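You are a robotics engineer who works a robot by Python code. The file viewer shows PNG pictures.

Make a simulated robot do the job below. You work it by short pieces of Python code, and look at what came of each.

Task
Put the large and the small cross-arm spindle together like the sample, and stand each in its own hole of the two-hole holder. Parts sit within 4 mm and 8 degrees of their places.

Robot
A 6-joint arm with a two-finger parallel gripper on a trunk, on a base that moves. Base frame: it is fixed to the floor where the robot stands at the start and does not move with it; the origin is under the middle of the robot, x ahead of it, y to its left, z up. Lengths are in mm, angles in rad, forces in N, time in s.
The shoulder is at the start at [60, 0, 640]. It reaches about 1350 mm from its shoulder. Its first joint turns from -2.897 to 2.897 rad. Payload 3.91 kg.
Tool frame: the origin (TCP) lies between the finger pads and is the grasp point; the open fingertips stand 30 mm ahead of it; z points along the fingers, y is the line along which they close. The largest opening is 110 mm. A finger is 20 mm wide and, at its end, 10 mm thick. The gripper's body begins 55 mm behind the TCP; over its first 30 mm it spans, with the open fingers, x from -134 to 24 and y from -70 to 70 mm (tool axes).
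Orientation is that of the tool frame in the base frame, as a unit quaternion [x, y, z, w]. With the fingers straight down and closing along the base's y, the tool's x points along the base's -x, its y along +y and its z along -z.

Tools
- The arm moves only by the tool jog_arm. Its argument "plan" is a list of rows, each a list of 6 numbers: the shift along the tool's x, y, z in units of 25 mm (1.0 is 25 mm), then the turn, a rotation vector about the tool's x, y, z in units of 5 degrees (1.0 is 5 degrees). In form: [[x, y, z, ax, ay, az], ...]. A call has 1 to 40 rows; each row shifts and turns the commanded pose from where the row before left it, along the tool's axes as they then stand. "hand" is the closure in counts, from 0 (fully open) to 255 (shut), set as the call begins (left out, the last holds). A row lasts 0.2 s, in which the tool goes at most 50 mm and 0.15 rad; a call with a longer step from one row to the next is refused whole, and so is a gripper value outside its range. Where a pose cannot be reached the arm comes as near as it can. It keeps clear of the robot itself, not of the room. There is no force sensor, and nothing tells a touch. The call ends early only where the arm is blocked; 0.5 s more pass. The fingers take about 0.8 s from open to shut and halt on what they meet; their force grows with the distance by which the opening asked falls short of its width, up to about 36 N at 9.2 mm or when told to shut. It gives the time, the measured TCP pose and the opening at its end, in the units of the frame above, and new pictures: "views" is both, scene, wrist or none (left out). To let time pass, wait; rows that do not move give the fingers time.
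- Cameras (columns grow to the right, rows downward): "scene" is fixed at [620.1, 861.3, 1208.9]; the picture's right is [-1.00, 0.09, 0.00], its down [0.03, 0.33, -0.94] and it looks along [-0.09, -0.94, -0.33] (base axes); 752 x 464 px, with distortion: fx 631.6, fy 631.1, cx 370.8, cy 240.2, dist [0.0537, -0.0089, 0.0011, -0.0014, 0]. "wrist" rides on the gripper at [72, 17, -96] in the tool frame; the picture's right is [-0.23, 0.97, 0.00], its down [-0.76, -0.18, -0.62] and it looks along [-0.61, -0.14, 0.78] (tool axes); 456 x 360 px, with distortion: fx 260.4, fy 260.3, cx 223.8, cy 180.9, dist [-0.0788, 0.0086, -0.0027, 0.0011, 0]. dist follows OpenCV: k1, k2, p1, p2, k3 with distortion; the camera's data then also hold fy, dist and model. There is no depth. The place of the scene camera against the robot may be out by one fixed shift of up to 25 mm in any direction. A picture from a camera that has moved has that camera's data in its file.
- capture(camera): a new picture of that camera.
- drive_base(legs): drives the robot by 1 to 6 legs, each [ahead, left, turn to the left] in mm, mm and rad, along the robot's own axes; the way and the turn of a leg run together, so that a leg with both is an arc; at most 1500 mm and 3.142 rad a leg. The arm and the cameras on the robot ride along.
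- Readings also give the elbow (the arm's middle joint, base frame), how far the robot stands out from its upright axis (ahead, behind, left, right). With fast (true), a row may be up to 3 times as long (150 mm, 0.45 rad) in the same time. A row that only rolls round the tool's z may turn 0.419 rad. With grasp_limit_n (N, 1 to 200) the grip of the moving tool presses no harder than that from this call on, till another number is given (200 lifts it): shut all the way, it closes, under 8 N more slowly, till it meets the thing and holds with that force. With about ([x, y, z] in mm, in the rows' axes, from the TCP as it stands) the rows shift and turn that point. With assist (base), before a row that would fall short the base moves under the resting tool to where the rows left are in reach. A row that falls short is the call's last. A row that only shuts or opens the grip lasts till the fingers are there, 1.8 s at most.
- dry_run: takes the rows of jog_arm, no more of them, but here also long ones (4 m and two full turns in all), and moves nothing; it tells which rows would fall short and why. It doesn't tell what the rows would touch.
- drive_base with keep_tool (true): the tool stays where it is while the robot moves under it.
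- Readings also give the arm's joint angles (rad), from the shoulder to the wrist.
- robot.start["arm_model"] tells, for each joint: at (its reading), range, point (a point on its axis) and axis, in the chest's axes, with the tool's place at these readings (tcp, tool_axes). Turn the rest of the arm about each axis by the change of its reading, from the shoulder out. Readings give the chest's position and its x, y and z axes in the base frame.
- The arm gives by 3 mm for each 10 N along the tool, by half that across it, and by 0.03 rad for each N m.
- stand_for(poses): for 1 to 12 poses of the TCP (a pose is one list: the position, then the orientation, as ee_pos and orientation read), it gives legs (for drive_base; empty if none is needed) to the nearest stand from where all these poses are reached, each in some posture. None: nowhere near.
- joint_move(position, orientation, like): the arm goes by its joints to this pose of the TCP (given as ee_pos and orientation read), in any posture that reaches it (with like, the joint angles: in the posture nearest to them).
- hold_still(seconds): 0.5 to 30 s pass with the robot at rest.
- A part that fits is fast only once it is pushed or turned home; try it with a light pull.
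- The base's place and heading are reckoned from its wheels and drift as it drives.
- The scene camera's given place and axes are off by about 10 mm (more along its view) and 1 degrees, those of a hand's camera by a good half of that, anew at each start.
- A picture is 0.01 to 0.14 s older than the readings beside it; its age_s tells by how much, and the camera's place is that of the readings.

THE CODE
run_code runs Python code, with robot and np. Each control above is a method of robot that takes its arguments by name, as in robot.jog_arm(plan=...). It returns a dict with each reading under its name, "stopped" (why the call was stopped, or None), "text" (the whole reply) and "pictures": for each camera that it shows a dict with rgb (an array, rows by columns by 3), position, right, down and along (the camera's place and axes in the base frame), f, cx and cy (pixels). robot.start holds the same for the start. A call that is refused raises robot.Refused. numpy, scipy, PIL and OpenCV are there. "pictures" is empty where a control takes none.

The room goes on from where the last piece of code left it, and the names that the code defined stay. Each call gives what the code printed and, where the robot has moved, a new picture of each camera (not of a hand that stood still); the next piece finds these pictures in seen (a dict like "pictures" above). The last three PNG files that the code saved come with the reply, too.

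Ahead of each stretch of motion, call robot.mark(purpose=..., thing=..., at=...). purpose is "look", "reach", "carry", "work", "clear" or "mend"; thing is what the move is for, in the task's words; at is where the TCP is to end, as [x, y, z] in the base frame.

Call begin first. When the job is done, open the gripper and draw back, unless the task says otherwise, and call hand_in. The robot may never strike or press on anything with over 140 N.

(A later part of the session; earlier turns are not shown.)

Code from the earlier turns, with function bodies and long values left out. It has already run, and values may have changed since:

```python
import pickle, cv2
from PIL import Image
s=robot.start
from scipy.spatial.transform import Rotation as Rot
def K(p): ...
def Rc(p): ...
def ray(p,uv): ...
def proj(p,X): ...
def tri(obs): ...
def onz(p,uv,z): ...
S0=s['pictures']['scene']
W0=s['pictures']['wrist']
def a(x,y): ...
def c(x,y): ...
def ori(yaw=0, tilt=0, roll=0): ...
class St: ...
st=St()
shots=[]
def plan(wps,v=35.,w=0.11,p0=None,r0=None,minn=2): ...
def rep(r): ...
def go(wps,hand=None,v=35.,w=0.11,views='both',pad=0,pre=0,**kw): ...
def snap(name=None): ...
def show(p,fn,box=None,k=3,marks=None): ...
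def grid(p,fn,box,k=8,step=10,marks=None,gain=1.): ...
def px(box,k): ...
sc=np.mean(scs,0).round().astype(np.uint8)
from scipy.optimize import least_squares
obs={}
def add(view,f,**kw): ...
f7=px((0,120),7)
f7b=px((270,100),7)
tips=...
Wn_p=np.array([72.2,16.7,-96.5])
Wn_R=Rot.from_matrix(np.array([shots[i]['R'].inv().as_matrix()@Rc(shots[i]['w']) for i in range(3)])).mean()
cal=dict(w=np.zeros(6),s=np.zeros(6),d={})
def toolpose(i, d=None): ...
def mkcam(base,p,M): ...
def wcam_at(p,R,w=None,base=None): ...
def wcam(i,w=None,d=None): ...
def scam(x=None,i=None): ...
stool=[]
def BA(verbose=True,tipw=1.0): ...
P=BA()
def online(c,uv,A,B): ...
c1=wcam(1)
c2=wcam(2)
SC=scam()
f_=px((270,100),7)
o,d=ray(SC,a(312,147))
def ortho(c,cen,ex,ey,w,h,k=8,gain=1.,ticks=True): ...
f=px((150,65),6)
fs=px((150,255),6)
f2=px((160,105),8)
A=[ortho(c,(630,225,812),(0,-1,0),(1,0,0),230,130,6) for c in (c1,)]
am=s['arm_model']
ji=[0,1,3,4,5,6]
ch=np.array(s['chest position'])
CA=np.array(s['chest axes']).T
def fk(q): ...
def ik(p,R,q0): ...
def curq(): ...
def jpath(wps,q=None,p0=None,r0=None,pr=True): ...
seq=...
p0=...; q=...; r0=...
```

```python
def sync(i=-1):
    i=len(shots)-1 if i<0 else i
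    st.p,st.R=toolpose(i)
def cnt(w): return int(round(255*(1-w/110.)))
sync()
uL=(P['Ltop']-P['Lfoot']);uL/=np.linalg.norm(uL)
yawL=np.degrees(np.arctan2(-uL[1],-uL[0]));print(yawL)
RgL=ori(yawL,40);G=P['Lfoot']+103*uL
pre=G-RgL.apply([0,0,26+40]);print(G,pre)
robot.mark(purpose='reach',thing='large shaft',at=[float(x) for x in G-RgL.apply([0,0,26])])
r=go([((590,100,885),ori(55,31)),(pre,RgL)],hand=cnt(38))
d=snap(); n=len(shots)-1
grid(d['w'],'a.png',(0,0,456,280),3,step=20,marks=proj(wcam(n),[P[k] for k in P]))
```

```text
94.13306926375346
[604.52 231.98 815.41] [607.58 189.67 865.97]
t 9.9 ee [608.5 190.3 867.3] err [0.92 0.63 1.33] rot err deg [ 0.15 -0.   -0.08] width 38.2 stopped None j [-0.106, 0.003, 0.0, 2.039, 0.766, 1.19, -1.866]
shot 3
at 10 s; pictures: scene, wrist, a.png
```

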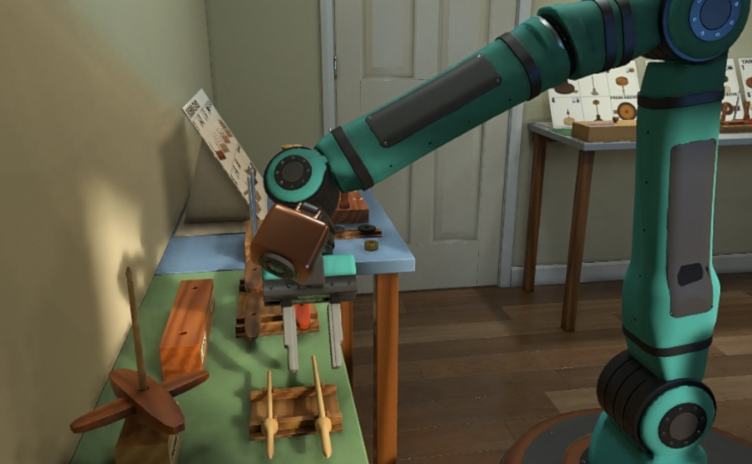

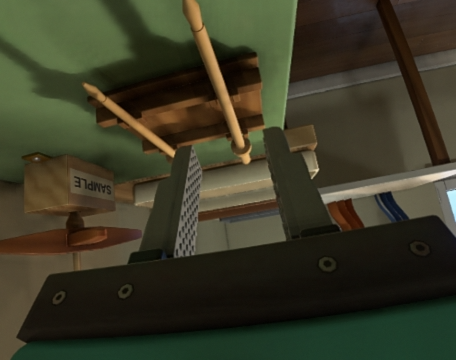

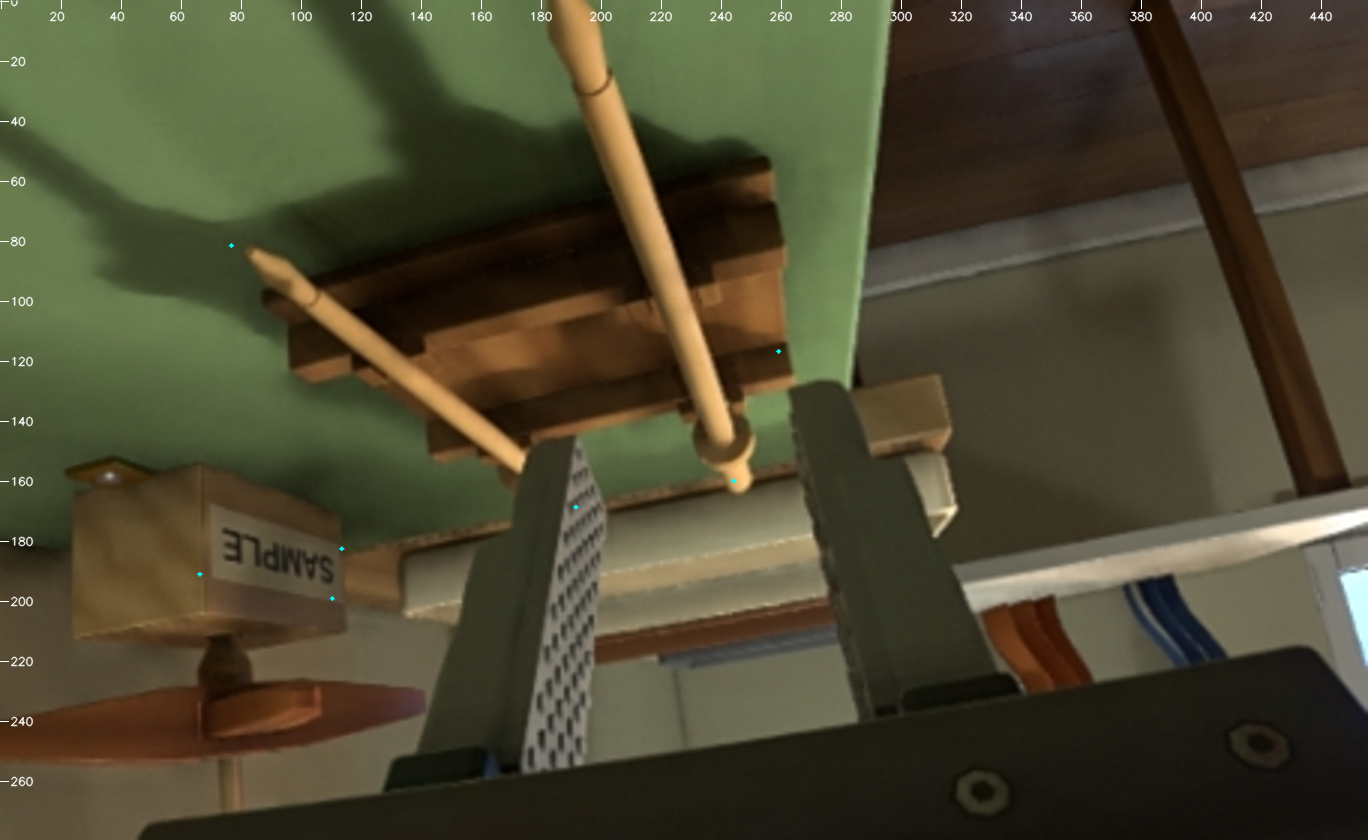

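```python
grid(shots[3]['w'],'a.png',(0,70,150,280),6,gain=1.4)
grid(shots[3]['w'],'b.png',(170,40,300,200),8,gain=1.5)
p,R=toolpose(3);hw=38.2/2
grid(shots[3]['s'],'c.png',(250,270,370,400),9,marks=proj(scam(),p+R.apply([[x,y,30] for x in(-10,10) for y in(-hw,hw)])),gain=1.3)
```

```text
at 10 s; pictures: a.png, b.png, c.png
```

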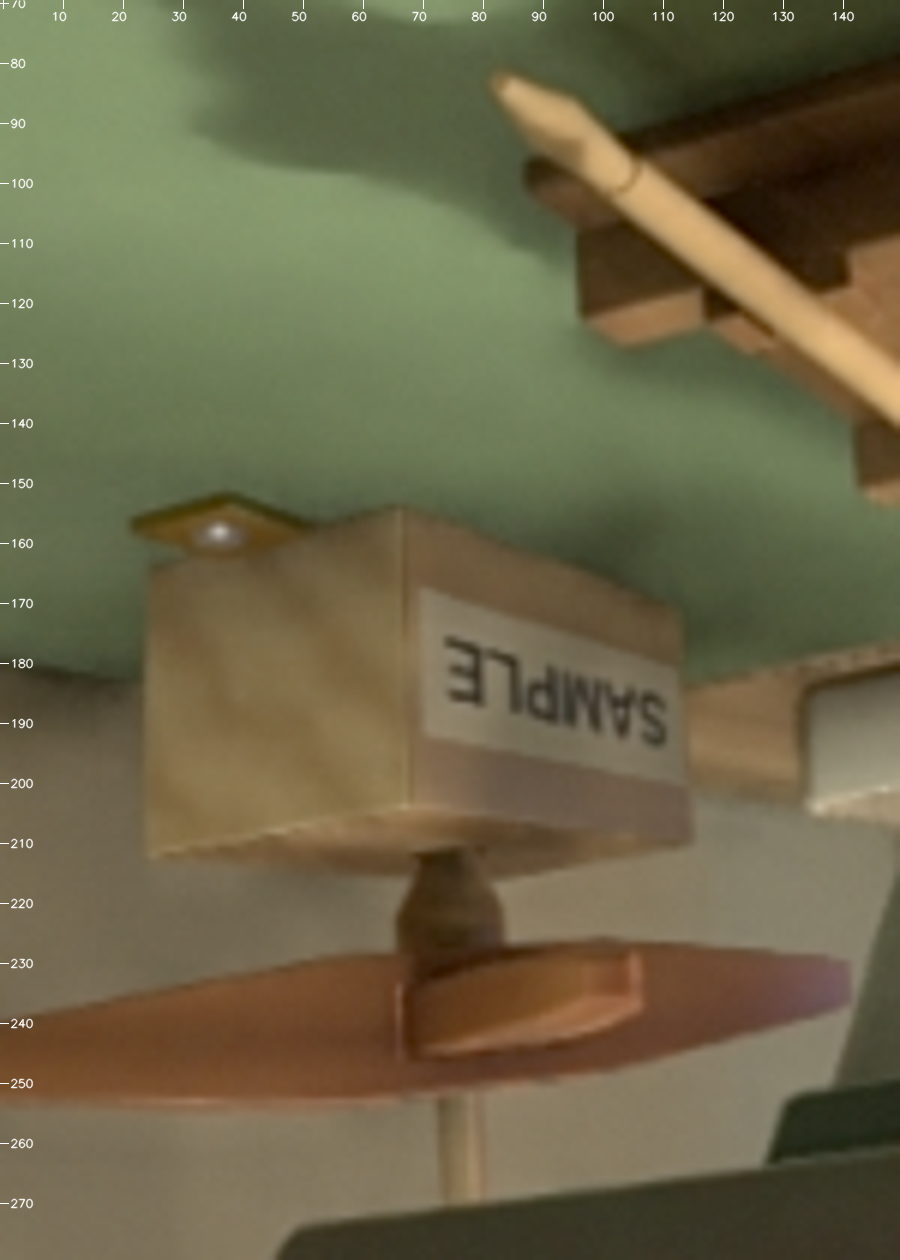

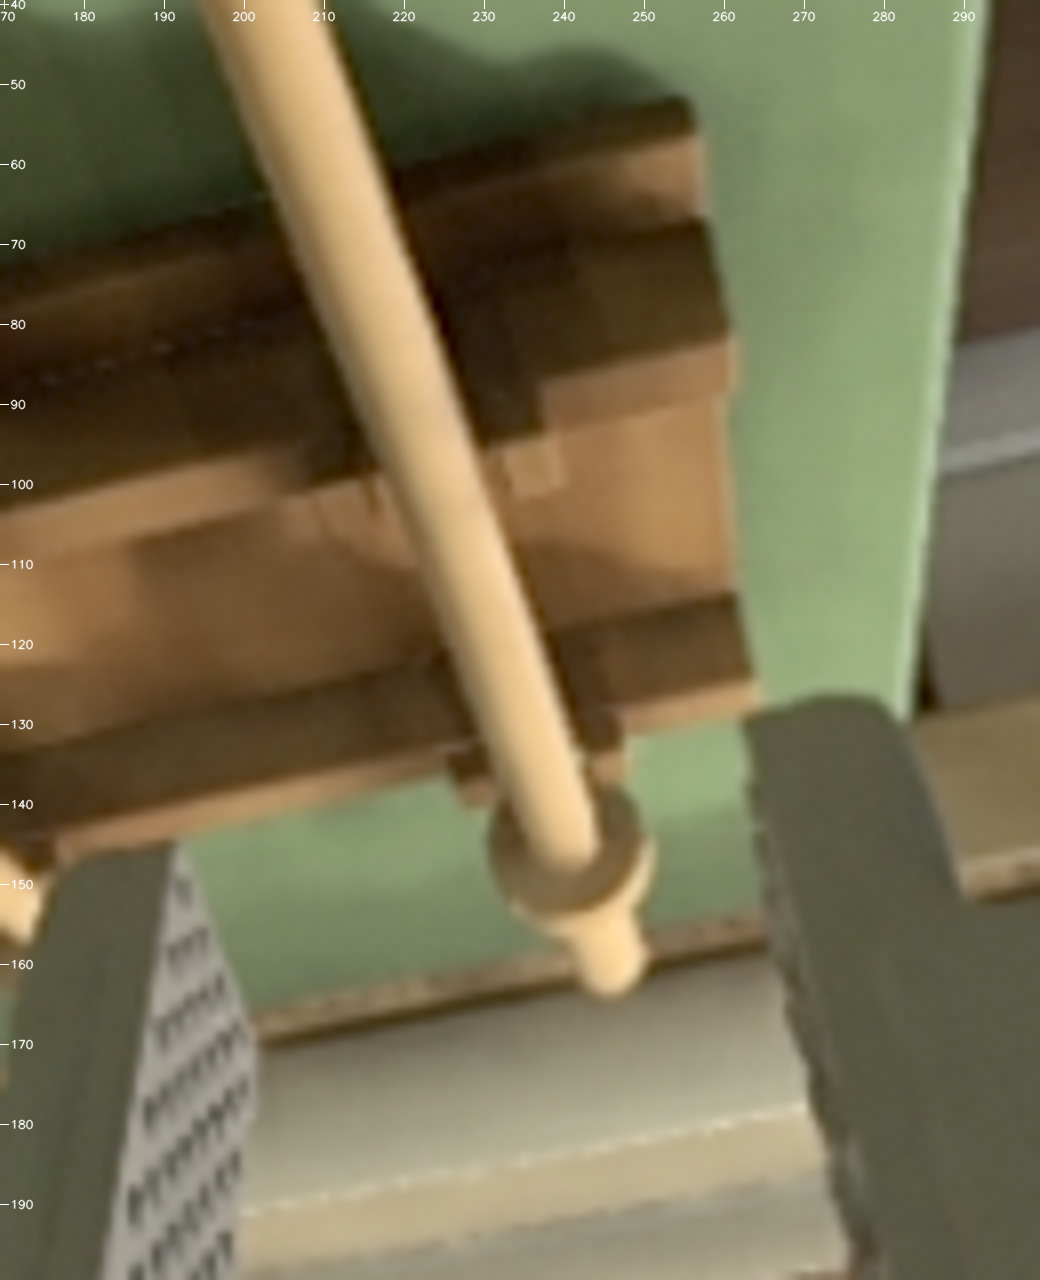

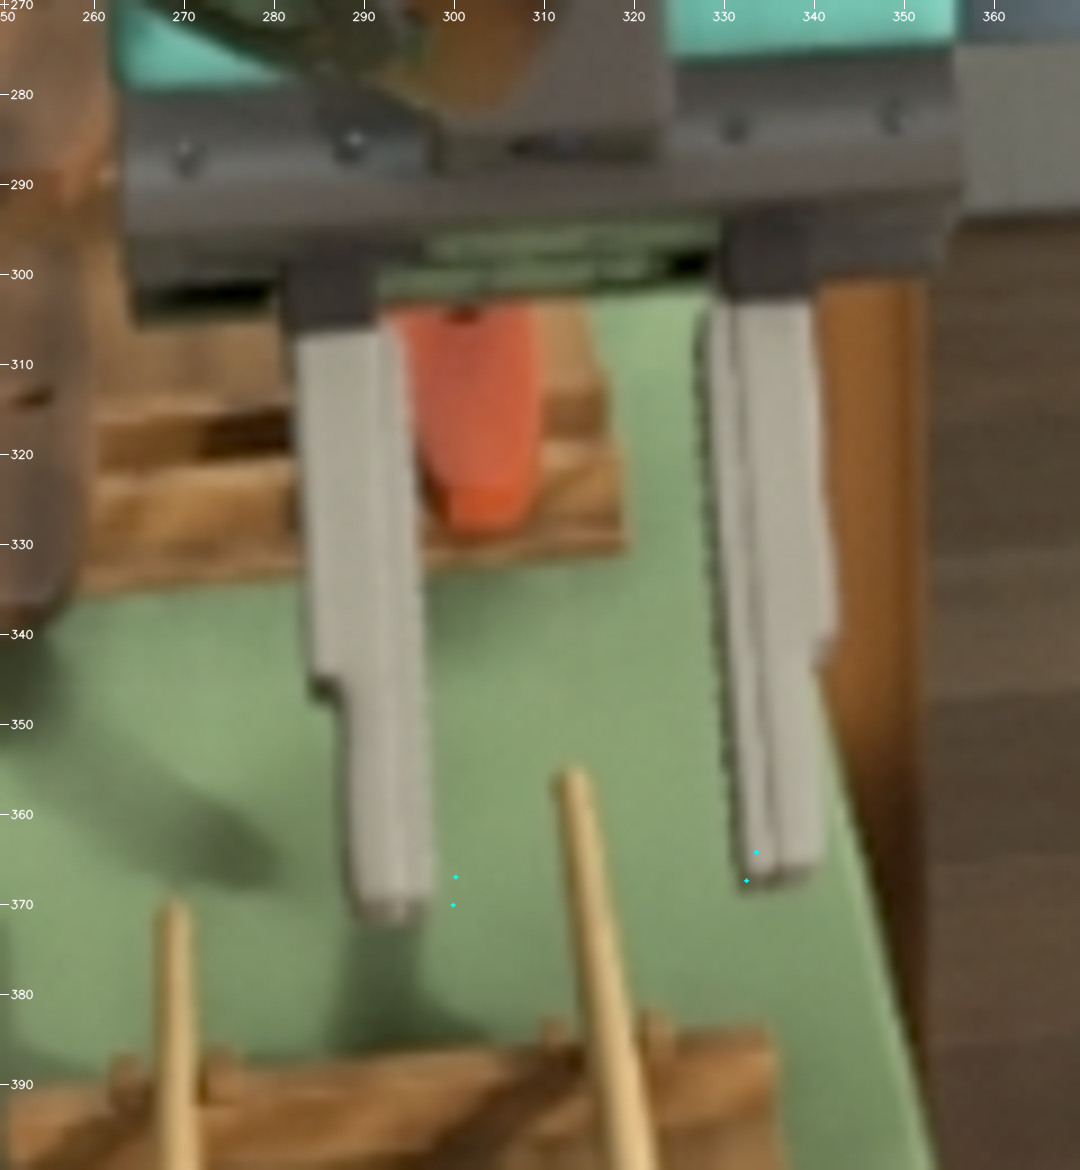

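```python
fa=px((0,70),6);fb=px((170,40),8);fc=px((250,270),9)
add(3,fa,Stop=(494,76),sa1=(420,586),sa2=(684,671),sa3=(686,785),sa4=(424,736),screwS=(219,533),sb_b=(401,505),sb_t=(409,806),sb_t2=(693,843))
add(3,fb,crad_mm=(688,98),collarL=(569,841),r1a=(760,680),r2a=(733,341))
add(1,px((150,65),6),screwS=(630,846),sb_b=(662,777),sb_t=(686,945),sb_t2=(1034,889),collarL=(731,243),r1a=(549,124),r2a=(143,230))
obs['collarL'].pop(1);obs.pop('r1a');obs.pop('r2a')
add(1,px((150,65),6),collarL=(731,243))
# finger corners: (sign x, sign y, opening, pixel)
tips=[(1,-1,110.2,f7(936,261)),(-1,-1,110.2,f7(1033,436)),(1,1,110.2,f7b(417,106)),(-1,1,110.2,f7b(416,322)),
      (1,-1,38.2,fb(182,838)),(-1,-1,38.2,fb(261,1040)),(1,1,38.2,fb(741,719))]
stool=[(3,(-1,-1,38.2),fc(432,893)),(3,(-1,1,38.2),fc(745,872))]
cal['f']=np.zeros(3)
def fpt(sx,sy,w,f=None):
    f=cal['f'] if f is None else f
    return np.array([sx*(10+f[0]),sy*(w/2+f[1]),30+f[2]])
def BA(verbose=True,pts=True,sp=.5,sr=2.):
    names=[k for k,v in obs.items() if len(v)>=2]
    views=sorted({v for k in names for v in obs[k] if v!='S'}|{i for i,_,_ in stool})
    X0=[tri([((scam() if v=='S' else wcam(v)),uv) for v,uv in obs[k].items()])[0] for k in names]
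    x0=np.concatenate([cal['w'],cal['s'],cal['f'],np.ravel([cal['d'].get(v,np.zeros(6)) for v in views]),np.ravel(X0)]);o=15;o2=o+6*len(views)
    byv={v:[(j,obs[k][v]) for j,k in enumerate(names) if v in obs[k]] for v in views+['S']}
    def res(x,det=False):
        w,sx,ff=x[:6],x[6:12],x[12:15];D=x[o:o2].reshape(-1,6);X=x[o2:].reshape(-1,3)
        out=[w[:3]/5,w[3:]/10,sx[:3]/20,sx[3:]/18,ff/[.6,1,.6],(D[:,:3]/sp).ravel(),(D[:,3:]/sr).ravel()];dd=[]
        S=scam(sx)
        for v,l in byv.items():
            if not l: continue
            c=S if v=='S' else wcam(v,w,D[views.index(v)])
            e=proj(c,X[[j for j,_ in l]])-np.array([u for _,u in l]); out.append(e.ravel()/.4)
            dd+=[(names[j],v,ee) for (j,_),ee in zip(l,e)]
        c=wcam_at(np.zeros(3),Rot.identity(),w)
        e=proj(c,[fpt(*t[:3],ff) for t in tips])-np.array([t[3] for t in tips]); out.append(e.ravel()/.5); dd+=[('tip',j,ee) for j,ee in enumerate(e)]
        for i,t,u in stool:
            p,R=toolpose(i,D[views.index(i)]); e=proj(S,p+R.apply(fpt(*t,ff)))[0]-u; out.append(e/.5); dd.append(('stool',i,e))
        return dd if det else np.concatenate(out)
    sol=least_squares(res,x0,loss='soft_l1',f_scale=1.5,max_nfev=30)
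    x=sol.x; cal['w'],cal['s'],cal['f']=x[:6],x[6:12],x[12:15]
    for j,v in enumerate(views): cal['d'][v]=x[o+6*j:o+6+6*j]
    X=x[o2:].reshape(-1,3)
    sd=np.sqrt(np.diag(np.linalg.inv(sol.jac.T@sol.jac)))
    P={k:X[j] for j,k in enumerate(names)}
    if verbose:
        print('w',cal['w'],'sd',sd[:6]);print('s',cal['s'],'sd',sd[6:12]);print('f',cal['f'],sd[12:15])
        for v in views: print(v,cal['d'][v])
        dd=res(x,True); print('rms',np.sqrt(np.mean([e@e for _,_,e in dd])))
        for k,v,e in dd:
            if np.linalg.norm(e)>.8: print('  res',k,v,e)
        for j,k in enumerate(names):
            if pts is True or k in pts: print(k,X[j],sd[o2+3*j:][:3])
    return P
P=BA()
```

```text
w [ 6.38 -2.85 -0.61 -8.15 -3.22  4.93] sd [0.51 0.4  0.73 2.08 2.67 2.03]
s [-20.23  -1.57  14.5   -5.5    4.32   8.26] sd [3.42 3.33 4.44 3.64 5.09 3.63]
f [-0.44  0.67  0.12] [0.15 0.19 0.57]
0 [-0.09 -0.02  0.08 -0.38 -1.13 -0.79]
1 [ 0.07 -0.47 -0.07 -0.55  1.6   0.18]
2 [-0.18  0.2   0.15  0.74 -0.4   0.49]
3 [ 0.22  0.24 -0.17 -0.08  0.08 -0.11]
rms 0.26990018842387525
  res tip 5 [-0.31  1.12]
rack_pm [600.57  28.58 800.35] [0.79 0.57 0.97]
rthick_h [627.71   4.59 831.79] [0.9  0.59 0.94]
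bthin_h [696.67  10.13 822.47] [1.02 0.69 0.98]
Ltop [610.16 128.54 816.7 ] [0.62 0.59 0.81]
Stop [664.25 159.4  816.52] [0.57 0.67 0.67]
sm1 [764.62 -75.51 814.03] [1.95 1.15 1.37]
sm2 [759.29 -16.51 814.68] [1.65 0.91 1.24]
sm3 [760.39 -16.66 832.47] [1.63 0.89 1.17]
sm4 [763.88 -75.03 832.89] [1.9  1.12 1.28]
lg2 [748.71 132.99 814.5 ] [1.27 0.78 1.12]
lg3 [749.4  133.18 832.63] [1.25 0.76 1.07]
hold_b_p [748.58 137.93 800.64] [1.17 0.8  1.11]
hold_b_m [765.61 -80.72 799.77] [1.98 1.2  1.44]
hold_t_m [765.76 -80.45 843.47] [1.62 1.81 1.42]
hold_t_p [749.59 139.22 845.49] [1.15 0.96 1.11]
hold_t_pp [796.74 141.63 844.27] [1.36 1.03 1.14]
holeL [776.01 106.15 844.97] [1.27 1.07 1.1 ]
screwL [773.19 149.07 801.57] [3.65 1.7  2.74]
Lfoot [595.31 334.26 817.03] [0.63 0.6  0.86]
Sfoot [651.52 330.1  817.1 ] [0.76 0.67 0.89]
crad_pm [578.27 269.06 801.33] [0.58 0.58 0.88]
crad_mm [584.49 186.14 800.23] [0.49 0.59 0.7 ]
sa1 [748.38 265.42 812.73] [0.93 0.91 0.88]
sa2 [743.94 333.17 813.32] [0.91 0.96 0.97]
sa3 [744.7  332.03 834.62] [0.89 0.9  0.91]
sa4 [749.46 266.57 834.75] [0.83 0.8  0.8 ]
rthin_h [ 637.78 -144.48  821.16] [1.59 1.53 1.45]
bthick_h [ 708.12 -140.07  834.43] [1.7  2.96 1.99]
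screwS [774.11 256.11 802.46] [1.07 0.97 0.92]
sb_b [750.92 264.89 800.19] [0.95 0.93 0.91]
sb_t [750.02 263.55 845.19] [0.91 0.86 0.8 ]
sb_t2 [745.92 335.41 844.94] [0.98 0.99 0.92]
collarL [599.27 278.24 817.38] [0.53 0.63 0.78]
at 10 s; pictures: none, as the robot has not moved
```

```python
sync()
uL=(P['Ltop']-P['Lfoot']);uL/=np.linalg.norm(uL)
yawL=np.degrees(np.arctan2(-uL[1],-uL[0]))
RgL=ori(yawL,40);G=P['Lfoot']+103*uL
tg=G-RgL.apply([0,0,25.5]);print(yawL,G,tg)
robot.mark(purpose='reach',thing='large shaft',at=[float(x) for x in tg])
r=go([(tg,RgL)],hand=cnt(22),v=16)
d=snap(); n=len(shots)-1
ln=[P['Lfoot']+t*uL for t in range(0,207,20)]
grid(d['w'],'a.png',(100,0,356,280),4,step=20,marks=proj(wcam(n),ln),gain=1.4)
p,R=toolpose(n);print(R.inv().apply(G-p),R.inv().apply(uL))
```

```text
94.1279481240595 [602.72 231.53 816.86] [603.9  215.18 836.4 ]
t 11.2 ee [602.9 216.1 835.7] err [-1.    0.92 -0.7 ] rot err deg [ 0.05 -0.11 -0.03] width 22.4 stopped None j [-0.15, 0.026, 0.0, 2.075, 0.794, 1.122, -1.88]
shot 4
[ 0.08 -0.03 24.69] [ 0.77 -0.   -0.64]
at 11 s; pictures: scene, wrist, a.png
```

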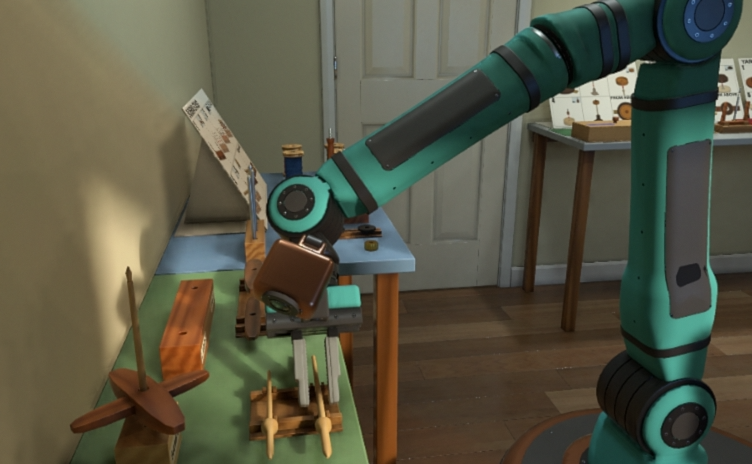

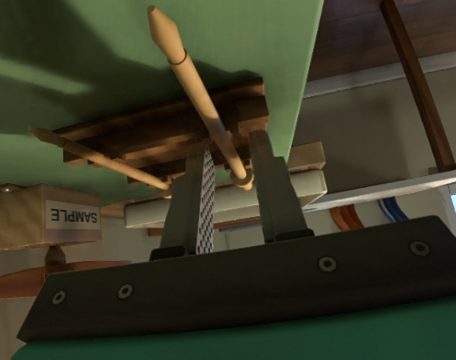

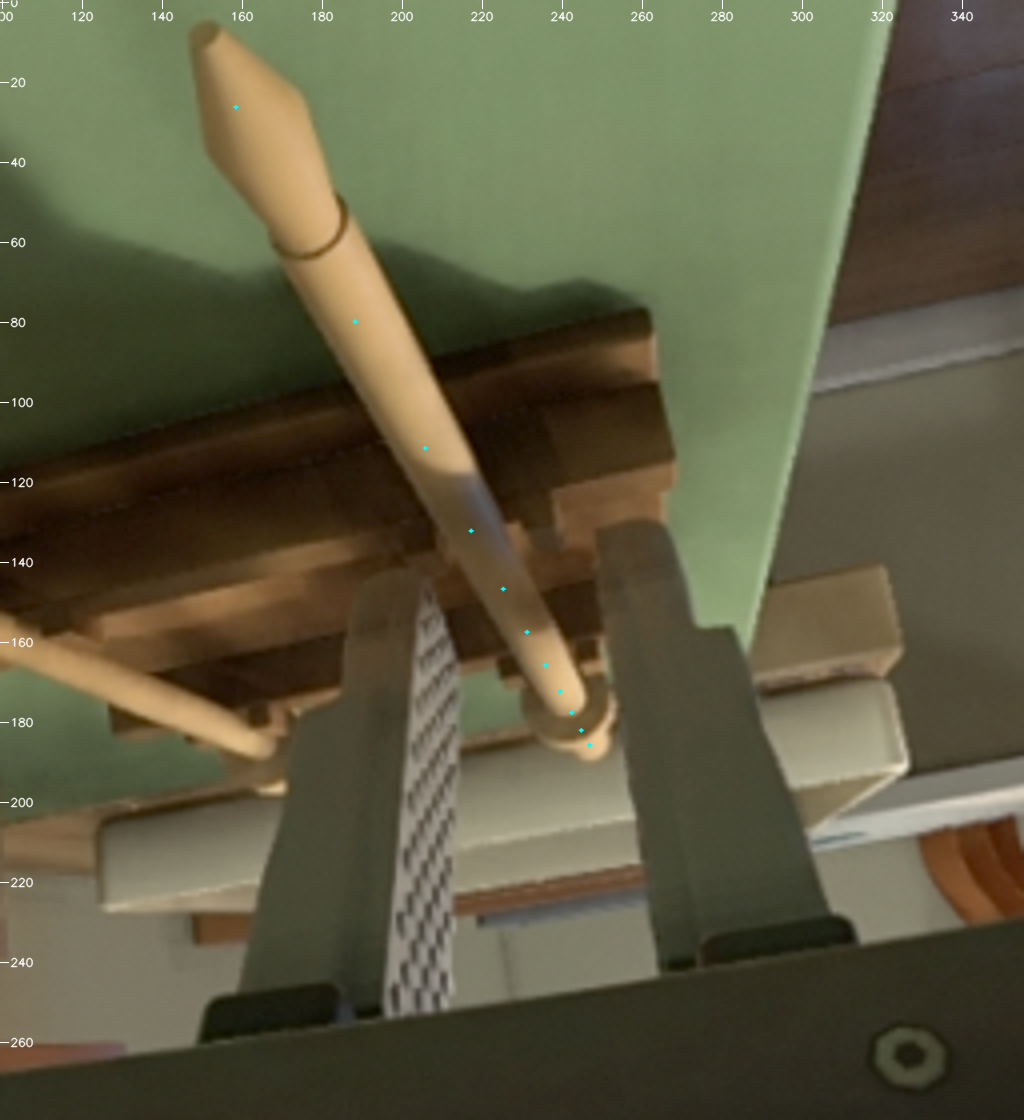

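```python
def grip(hand,n=1,**kw):
    r=robot.jog_arm(plan=[[0.]*6]*n,hand=int(hand),**kw); st.last=r; rep(r); return r
r=grip(255)
d=snap(); n=len(shots)-1
grid(d['w'],'a.png',(100,0,356,280),4,step=20,marks=proj(wcam(n),ln),gain=1.4)
for i in range(len(shots)):
    sh=shots[i];print(i,sh['p'],sh['w']['position']-sh['R'].apply(Wn_p),sh['cp'])
```

```text
t 11.8 ee [602.8 216.3 835.7] err [-1.1   1.12 -0.7 ] rot err deg [0.05 0.08 0.39] width 5.2 stopped None j [-0.15, 0.028, 0.0, 2.073, 0.792, 1.127, -1.885]
shot 5
0 [ 438.1  423.7 1089.4] [ 437.33  424.14 1089.7 ] [ 438.1  423.7 1089.4]
1 [559.8 239.7 931.8] [559.74 240.03 932.26] [560. 240. 930.]
2 [575.7  -2.  869.9] [576.02  -2.94 869.95] [578.   0. 868.]
3 [608.5 190.3 867.3] [607.57 189.6  866.2 ] [607.58 189.67 865.97]
4 [602.9 216.1 835.7] [604.52 215.26 835.61] [603.9  215.18 836.4 ]
5 [602.8 216.3 835.7] [602.57 215.11 835.17] [603.9  215.18 836.4 ]
at 12 s; pictures: scene, wrist, a.png
```

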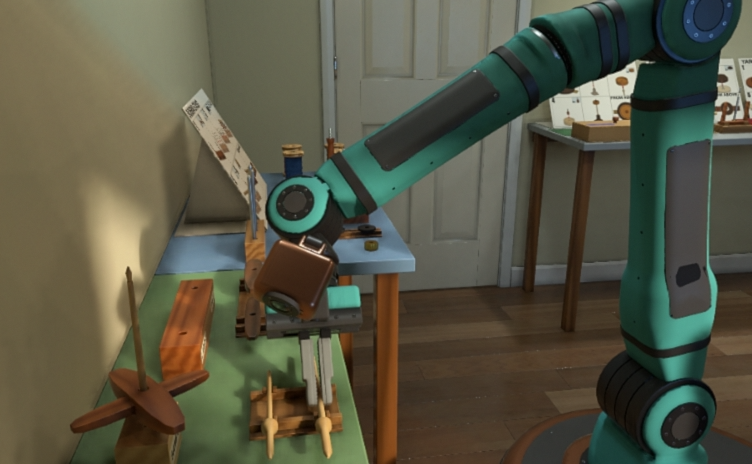

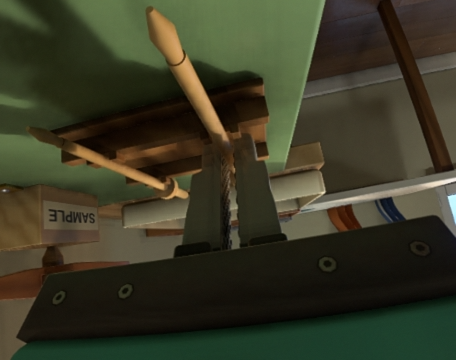

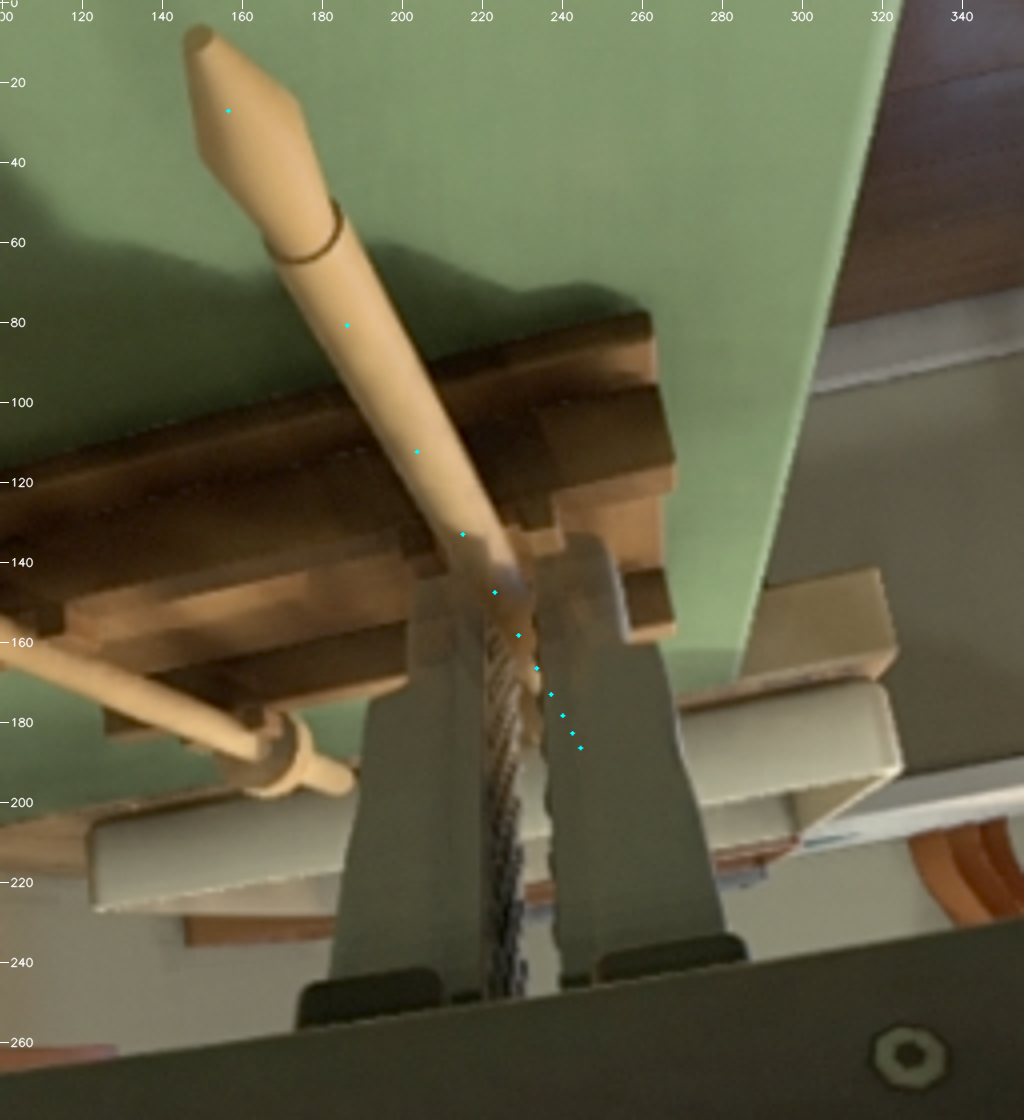

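```python
add(4,px((100,0),4),Ltop=(205,33),collarL=(566,701))
P=BA(pts=['Ltop','Lfoot','holeL'])
uL=(P['Ltop']-P['Lfoot']);uL/=np.linalg.norm(uL)
p,R=toolpose(4)
Ft=R.inv().apply(P['Lfoot']-p);ut=R.inv().apply(uL);print(Ft,ut,Ft+103*ut)
Ft[1]=0;ut[1]=0;ut/=np.linalg.norm(ut)
def upright(yaw,ut):
    R=ori(yaw,-50);v=R.apply(ut);ax=np.cross(v,[0,0,1.]);return Rot.from_rotvec(ax/np.linalg.norm(ax)*np.arcsin(np.linalg.norm(ax)))*R
Rp=upright(145,ut)
hS=np.array([787.3,-45.4,844.7])
for off in [(-40,0,30),(-35,10,30),(-30,25,30),(-20,-10,25),(-25,5,25)]:
    pp=P['holeL']+off-Rp.apply(Ft);print(off,pp,proj(wcam_at(pp,Rp),[P['holeL'],hS,P['hold_t_p'],P['hold_t_pp'],P['bthin_h']]).round(0).tolist())
```

```text
w [ 6.71 -2.96 -1.03 -8.97 -4.02  4.72] sd [0.44 0.38 0.65 1.93 2.43 2.01]
s [-19.65  -0.7   15.96  -4.82   4.91   7.45] sd [3.32 3.15 4.3  3.6  4.89 3.56]
f [-0.41  0.77 -0.01] [0.15 0.17 0.55]
0 [-0.16 -0.03  0.08 -0.57 -0.84 -1.1 ]
1 [ 0.08 -0.49 -0.09 -0.65  1.6   0.05]
2 [-0.22  0.37  0.21  1.08 -0.23  0.66]
3 [ 0.07  0.36  0.07  0.3   0.05 -0.  ]
4 [ 0.24 -0.23 -0.29 -0.03 -0.06  0.13]
rms 0.26921114616256236
  res tip 5 [-0.35  1.15]
Ltop [609.73 128.82 817.3 ] [0.46 0.54 0.65]
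holeL [775.99 106.12 845.31] [1.25 1.08 1.04]
Lfoot [595.19 334.38 817.33] [0.59 0.59 0.82]
[-79.4    0.49  90.8 ] [ 0.76 -0.   -0.64] [-0.68  0.44 24.36]
(-40, 0, 30) [721.1  116.55 994.54] [[223.0, 165.0], [311.0, 64.0], [218.0, 204.0], [188.0, 176.0], [336.0, 157.0]]
(-35, 10, 30) [726.1  126.55 994.54] [[233.0, 162.0], [321.0, 61.0], [228.0, 200.0], [197.0, 172.0], [346.0, 154.0]]
(-30, 25, 30) [731.1  141.55 994.54] [[246.0, 155.0], [333.0, 55.0], [241.0, 194.0], [210.0, 166.0], [358.0, 147.0]]
(-20, -10, 25) [741.1  106.55 989.54] [[229.0, 184.0], [320.0, 78.0], [224.0, 224.0], [192.0, 194.0], [345.0, 175.0]]
(-25, 5, 25) [736.1  121.55 989.54] [[235.0, 170.0], [325.0, 66.0], [231.0, 210.0], [199.0, 181.0], [351.0, 162.0]]
at 12 s; pictures: none, as the robot has not moved
```

```python
for pp,Rr in [((690,160,990),Rp),((680,175,985),Rp),((700,165,985),ori(135,-45)),((700,160,985),ori(130,-45)),((720,150,990),ori(125,-50)),((730,145,990),ori(120,-50))]:
    pp=np.array(pp,float);print(pp,'foot',pp+Rr.apply(Ft),'prot',pp+Rr.apply([-134,-20,-55]),proj(wcam_at(pp,Rr),[P['holeL'],hS,P['hold_t_p'],P['hold_t_pp'],P['bthin_h'],P['rthick_h']]).round(0).tolist())
```

```text
[690. 160. 990.] foot [704.89 149.57 870.76] prot [596.24 250.06 923.07] [[231.0, 118.0], [316.0, 22.0], [226.0, 155.0], [196.0, 129.0], [342.0, 111.0], [399.0, 145.0]]
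[680. 175. 985.] foot [694.89 164.57 865.76] prot [586.24 265.06 918.07] [[234.0, 101.0], [319.0, 6.0], [229.0, 137.0], [198.0, 112.0], [345.0, 95.0], [402.0, 127.0]]
[700. 165. 985.] foot [705.7  159.3  864.66] prot [619.64 273.64 929.14] [[222.0, 110.0], [291.0, -6.0], [224.0, 148.0], [188.0, 127.0], [332.0, 83.0], [394.0, 108.0]]
[700. 160. 985.] foot [705.18 153.82 864.66] prot [629.42 275.23 929.14] [[212.0, 116.0], [271.0, -3.0], [218.0, 155.0], [180.0, 137.0], [319.0, 81.0], [383.0, 101.0]]
[720. 150. 990.] foot [730.62 134.83 870.82] prot [662.81 266.54 922.7 ] [[222.0, 149.0], [269.0, 33.0], [231.0, 187.0], [192.0, 171.0], [323.0, 107.0], [387.0, 122.0]]
[730. 145. 990.] foot [739.26 128.96 870.82] prot [683.19 266.08 922.7 ] [[224.0, 159.0], [260.0, 39.0], [236.0, 196.0], [195.0, 184.0], [320.0, 109.0], [386.0, 118.0]]
at 12 s; pictures: none, as the robot has not moved
```

```python
sync()
wps=[(st.p+[0,0,28],st.R),((618,205,925),ori(106,15)),((690,160,990),Rp)]
rows,poses=plan(wps)
for p_,R_ in poses[::2]: print(p_,p_+R_.apply(Ft),p_+R_.apply([-134,-30,-55]))
robot.mark(purpose='carry',thing='large shaft',at=[690,160,990])
r=go(wps)
d=snap(); n=len(shots)-1
grid(d['w'],'a.png',(120,0,420,200),4,step=20,marks=proj(wcam(n),[P[k] for k in P]),gain=1.2)
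p,R=toolpose(n);ln=[p+R.apply(Ft+t*ut) for t in (0,56,206.1)]
grid(d['s'],'b.png',(150,170,330,380),6,marks=proj(scam(),ln),gain=1.2)
```

```text
[602.7  215.73 850.  ] [593.32 334.59 831.77] [627.38 284.86 978.42]
[604.59 214.37 887.45] [589.26 329.43 854.69] [ 622.22  299.8  1006.92]
[612.03 209.12 912.58] [588.92 314.66 858.98] [ 617.94  315.84 1014.84]
[620.39 203.39 929.65] [592.29 295.87 857.5 ] [ 611.42  325.94 1011.99]
[629.09 197.66 944.85] [601.26 275.73 857.23] [ 600.51  329.02 1006.55]
[638.83 191.41 958.9 ] [614.24 253.15 858.25] [592.35 326.55 997.07]
[649.62 184.63 971.13] [631.09 228.78 860.43] [587.71 318.37 983.84]
[661.49 177.29 980.84] [651.58 203.33 863.48] [587.24 304.5  967.22]
[674.45 169.38 987.35] [675.39 177.52 867.01] [591.46 285.21 947.62]
[687.07 161.76 989.91] [699.3  154.58 870.13] [599.6  263.57 927.75]
t 16.3 ee [690.6 160.  991. ] err [0.6 0.  1. ] rot err deg [-0.29 -0.14 -0.42] width 5.2 stopped None j [-0.466, -0.042, 0.0, 1.899, -0.923, 1.019, -1.655]
shot 6
at 16 s; pictures: scene, wrist, a.png, b.png
```

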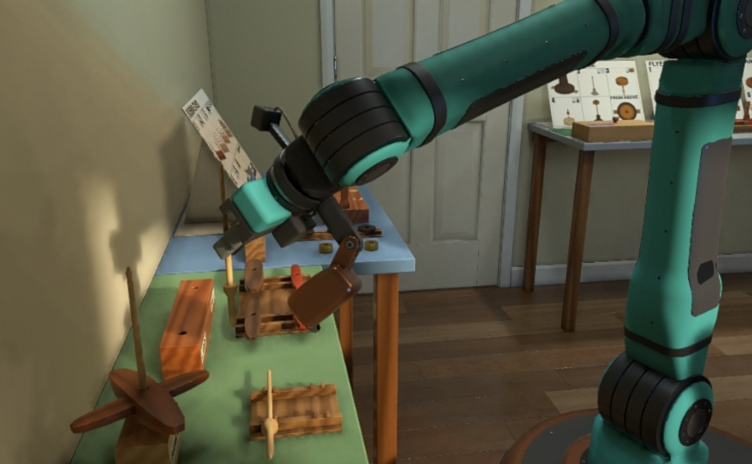

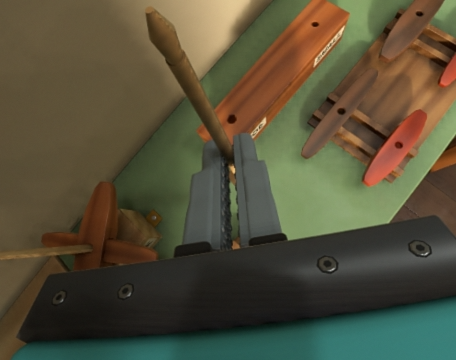

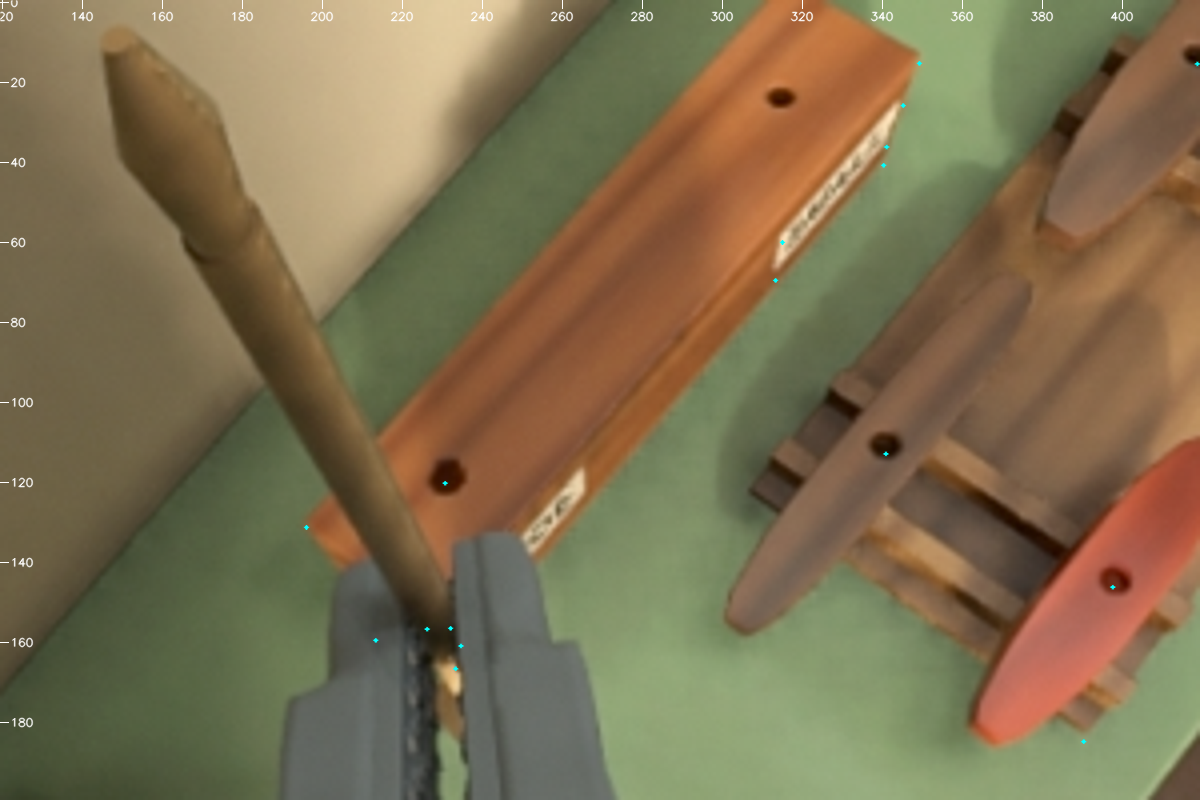

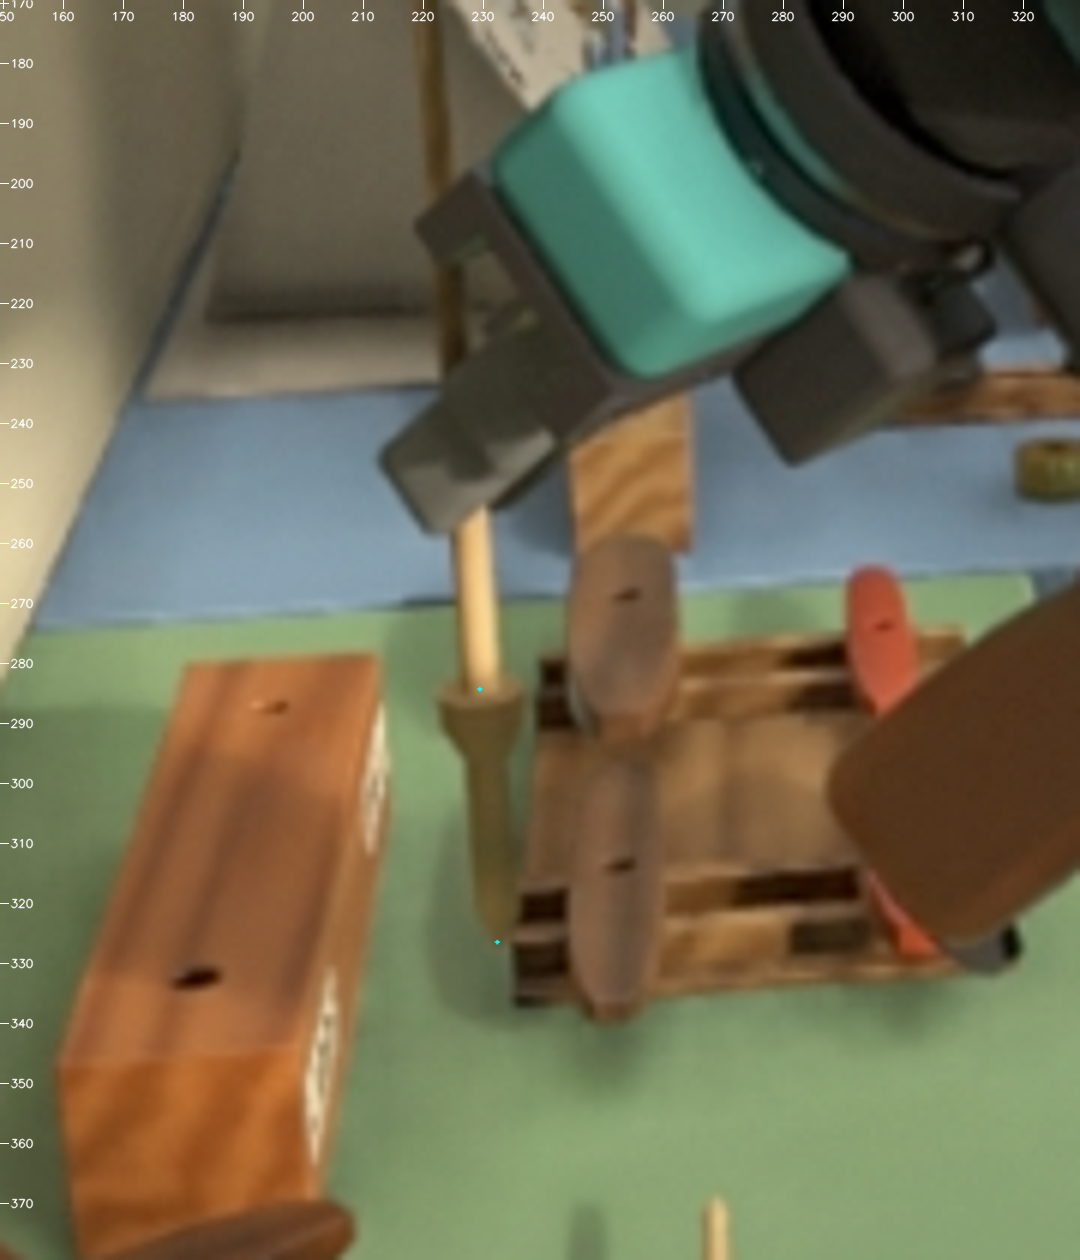

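```python
def tiles(c,uvs,fn,h=12,k=12,gain=1.3,cols=4):
    T=[]
    for u,v in uvs:
        u0,v0=int(round(u))-h,int(round(v))-h
        im=Image.fromarray((255*(c['rgb']/255.)**(1/gain)).astype(np.uint8)).crop((u0,v0,u0+2*h,v0+2*h)).resize((2*h*k,2*h*k),Image.BICUBIC);A=np.array(im)
        cv2.circle(A,(int(((u-u0+.5)*k-.5)*16),int(((v-v0+.5)*k-.5)*16)),30,(0,255,255),-1,cv2.LINE_AA,4)
        cv2.putText(A,'%.1f,%.1f'%(u,v),(4,14),0,.45,(255,255,255),1,cv2.LINE_AA);A[:,-1]=255;A[-1]=255;T.append(A)
    while len(T)%cols: T.append(T[0]*0)
    Image.fromarray(np.vstack([np.hstack(T[i:i+cols]) for i in range(0,len(T),cols)])).save(fn)
f=px((120,0),4)
g=dict(holeL=f(448,476),holeS=f(780,97),bthin_h=f(885,446),rthick_h=f(1115,580),bthick_h=(420,13.3),hold_t_m=f(920,55),hold_t_pp=f(305,519),rack_pm=f(1085,731),rack_pp=f(750,491),lg4=f(585,467),sm3=f(779,235),sm2=f(773,272))
tiles(shots[6]['w'],g.values(),'a.png')
grid(shots[6]['w'],'b.png',(290,0,456,200),6,gain=1.2)
```

```text
at 16 s; pictures: a.png, b.png
```

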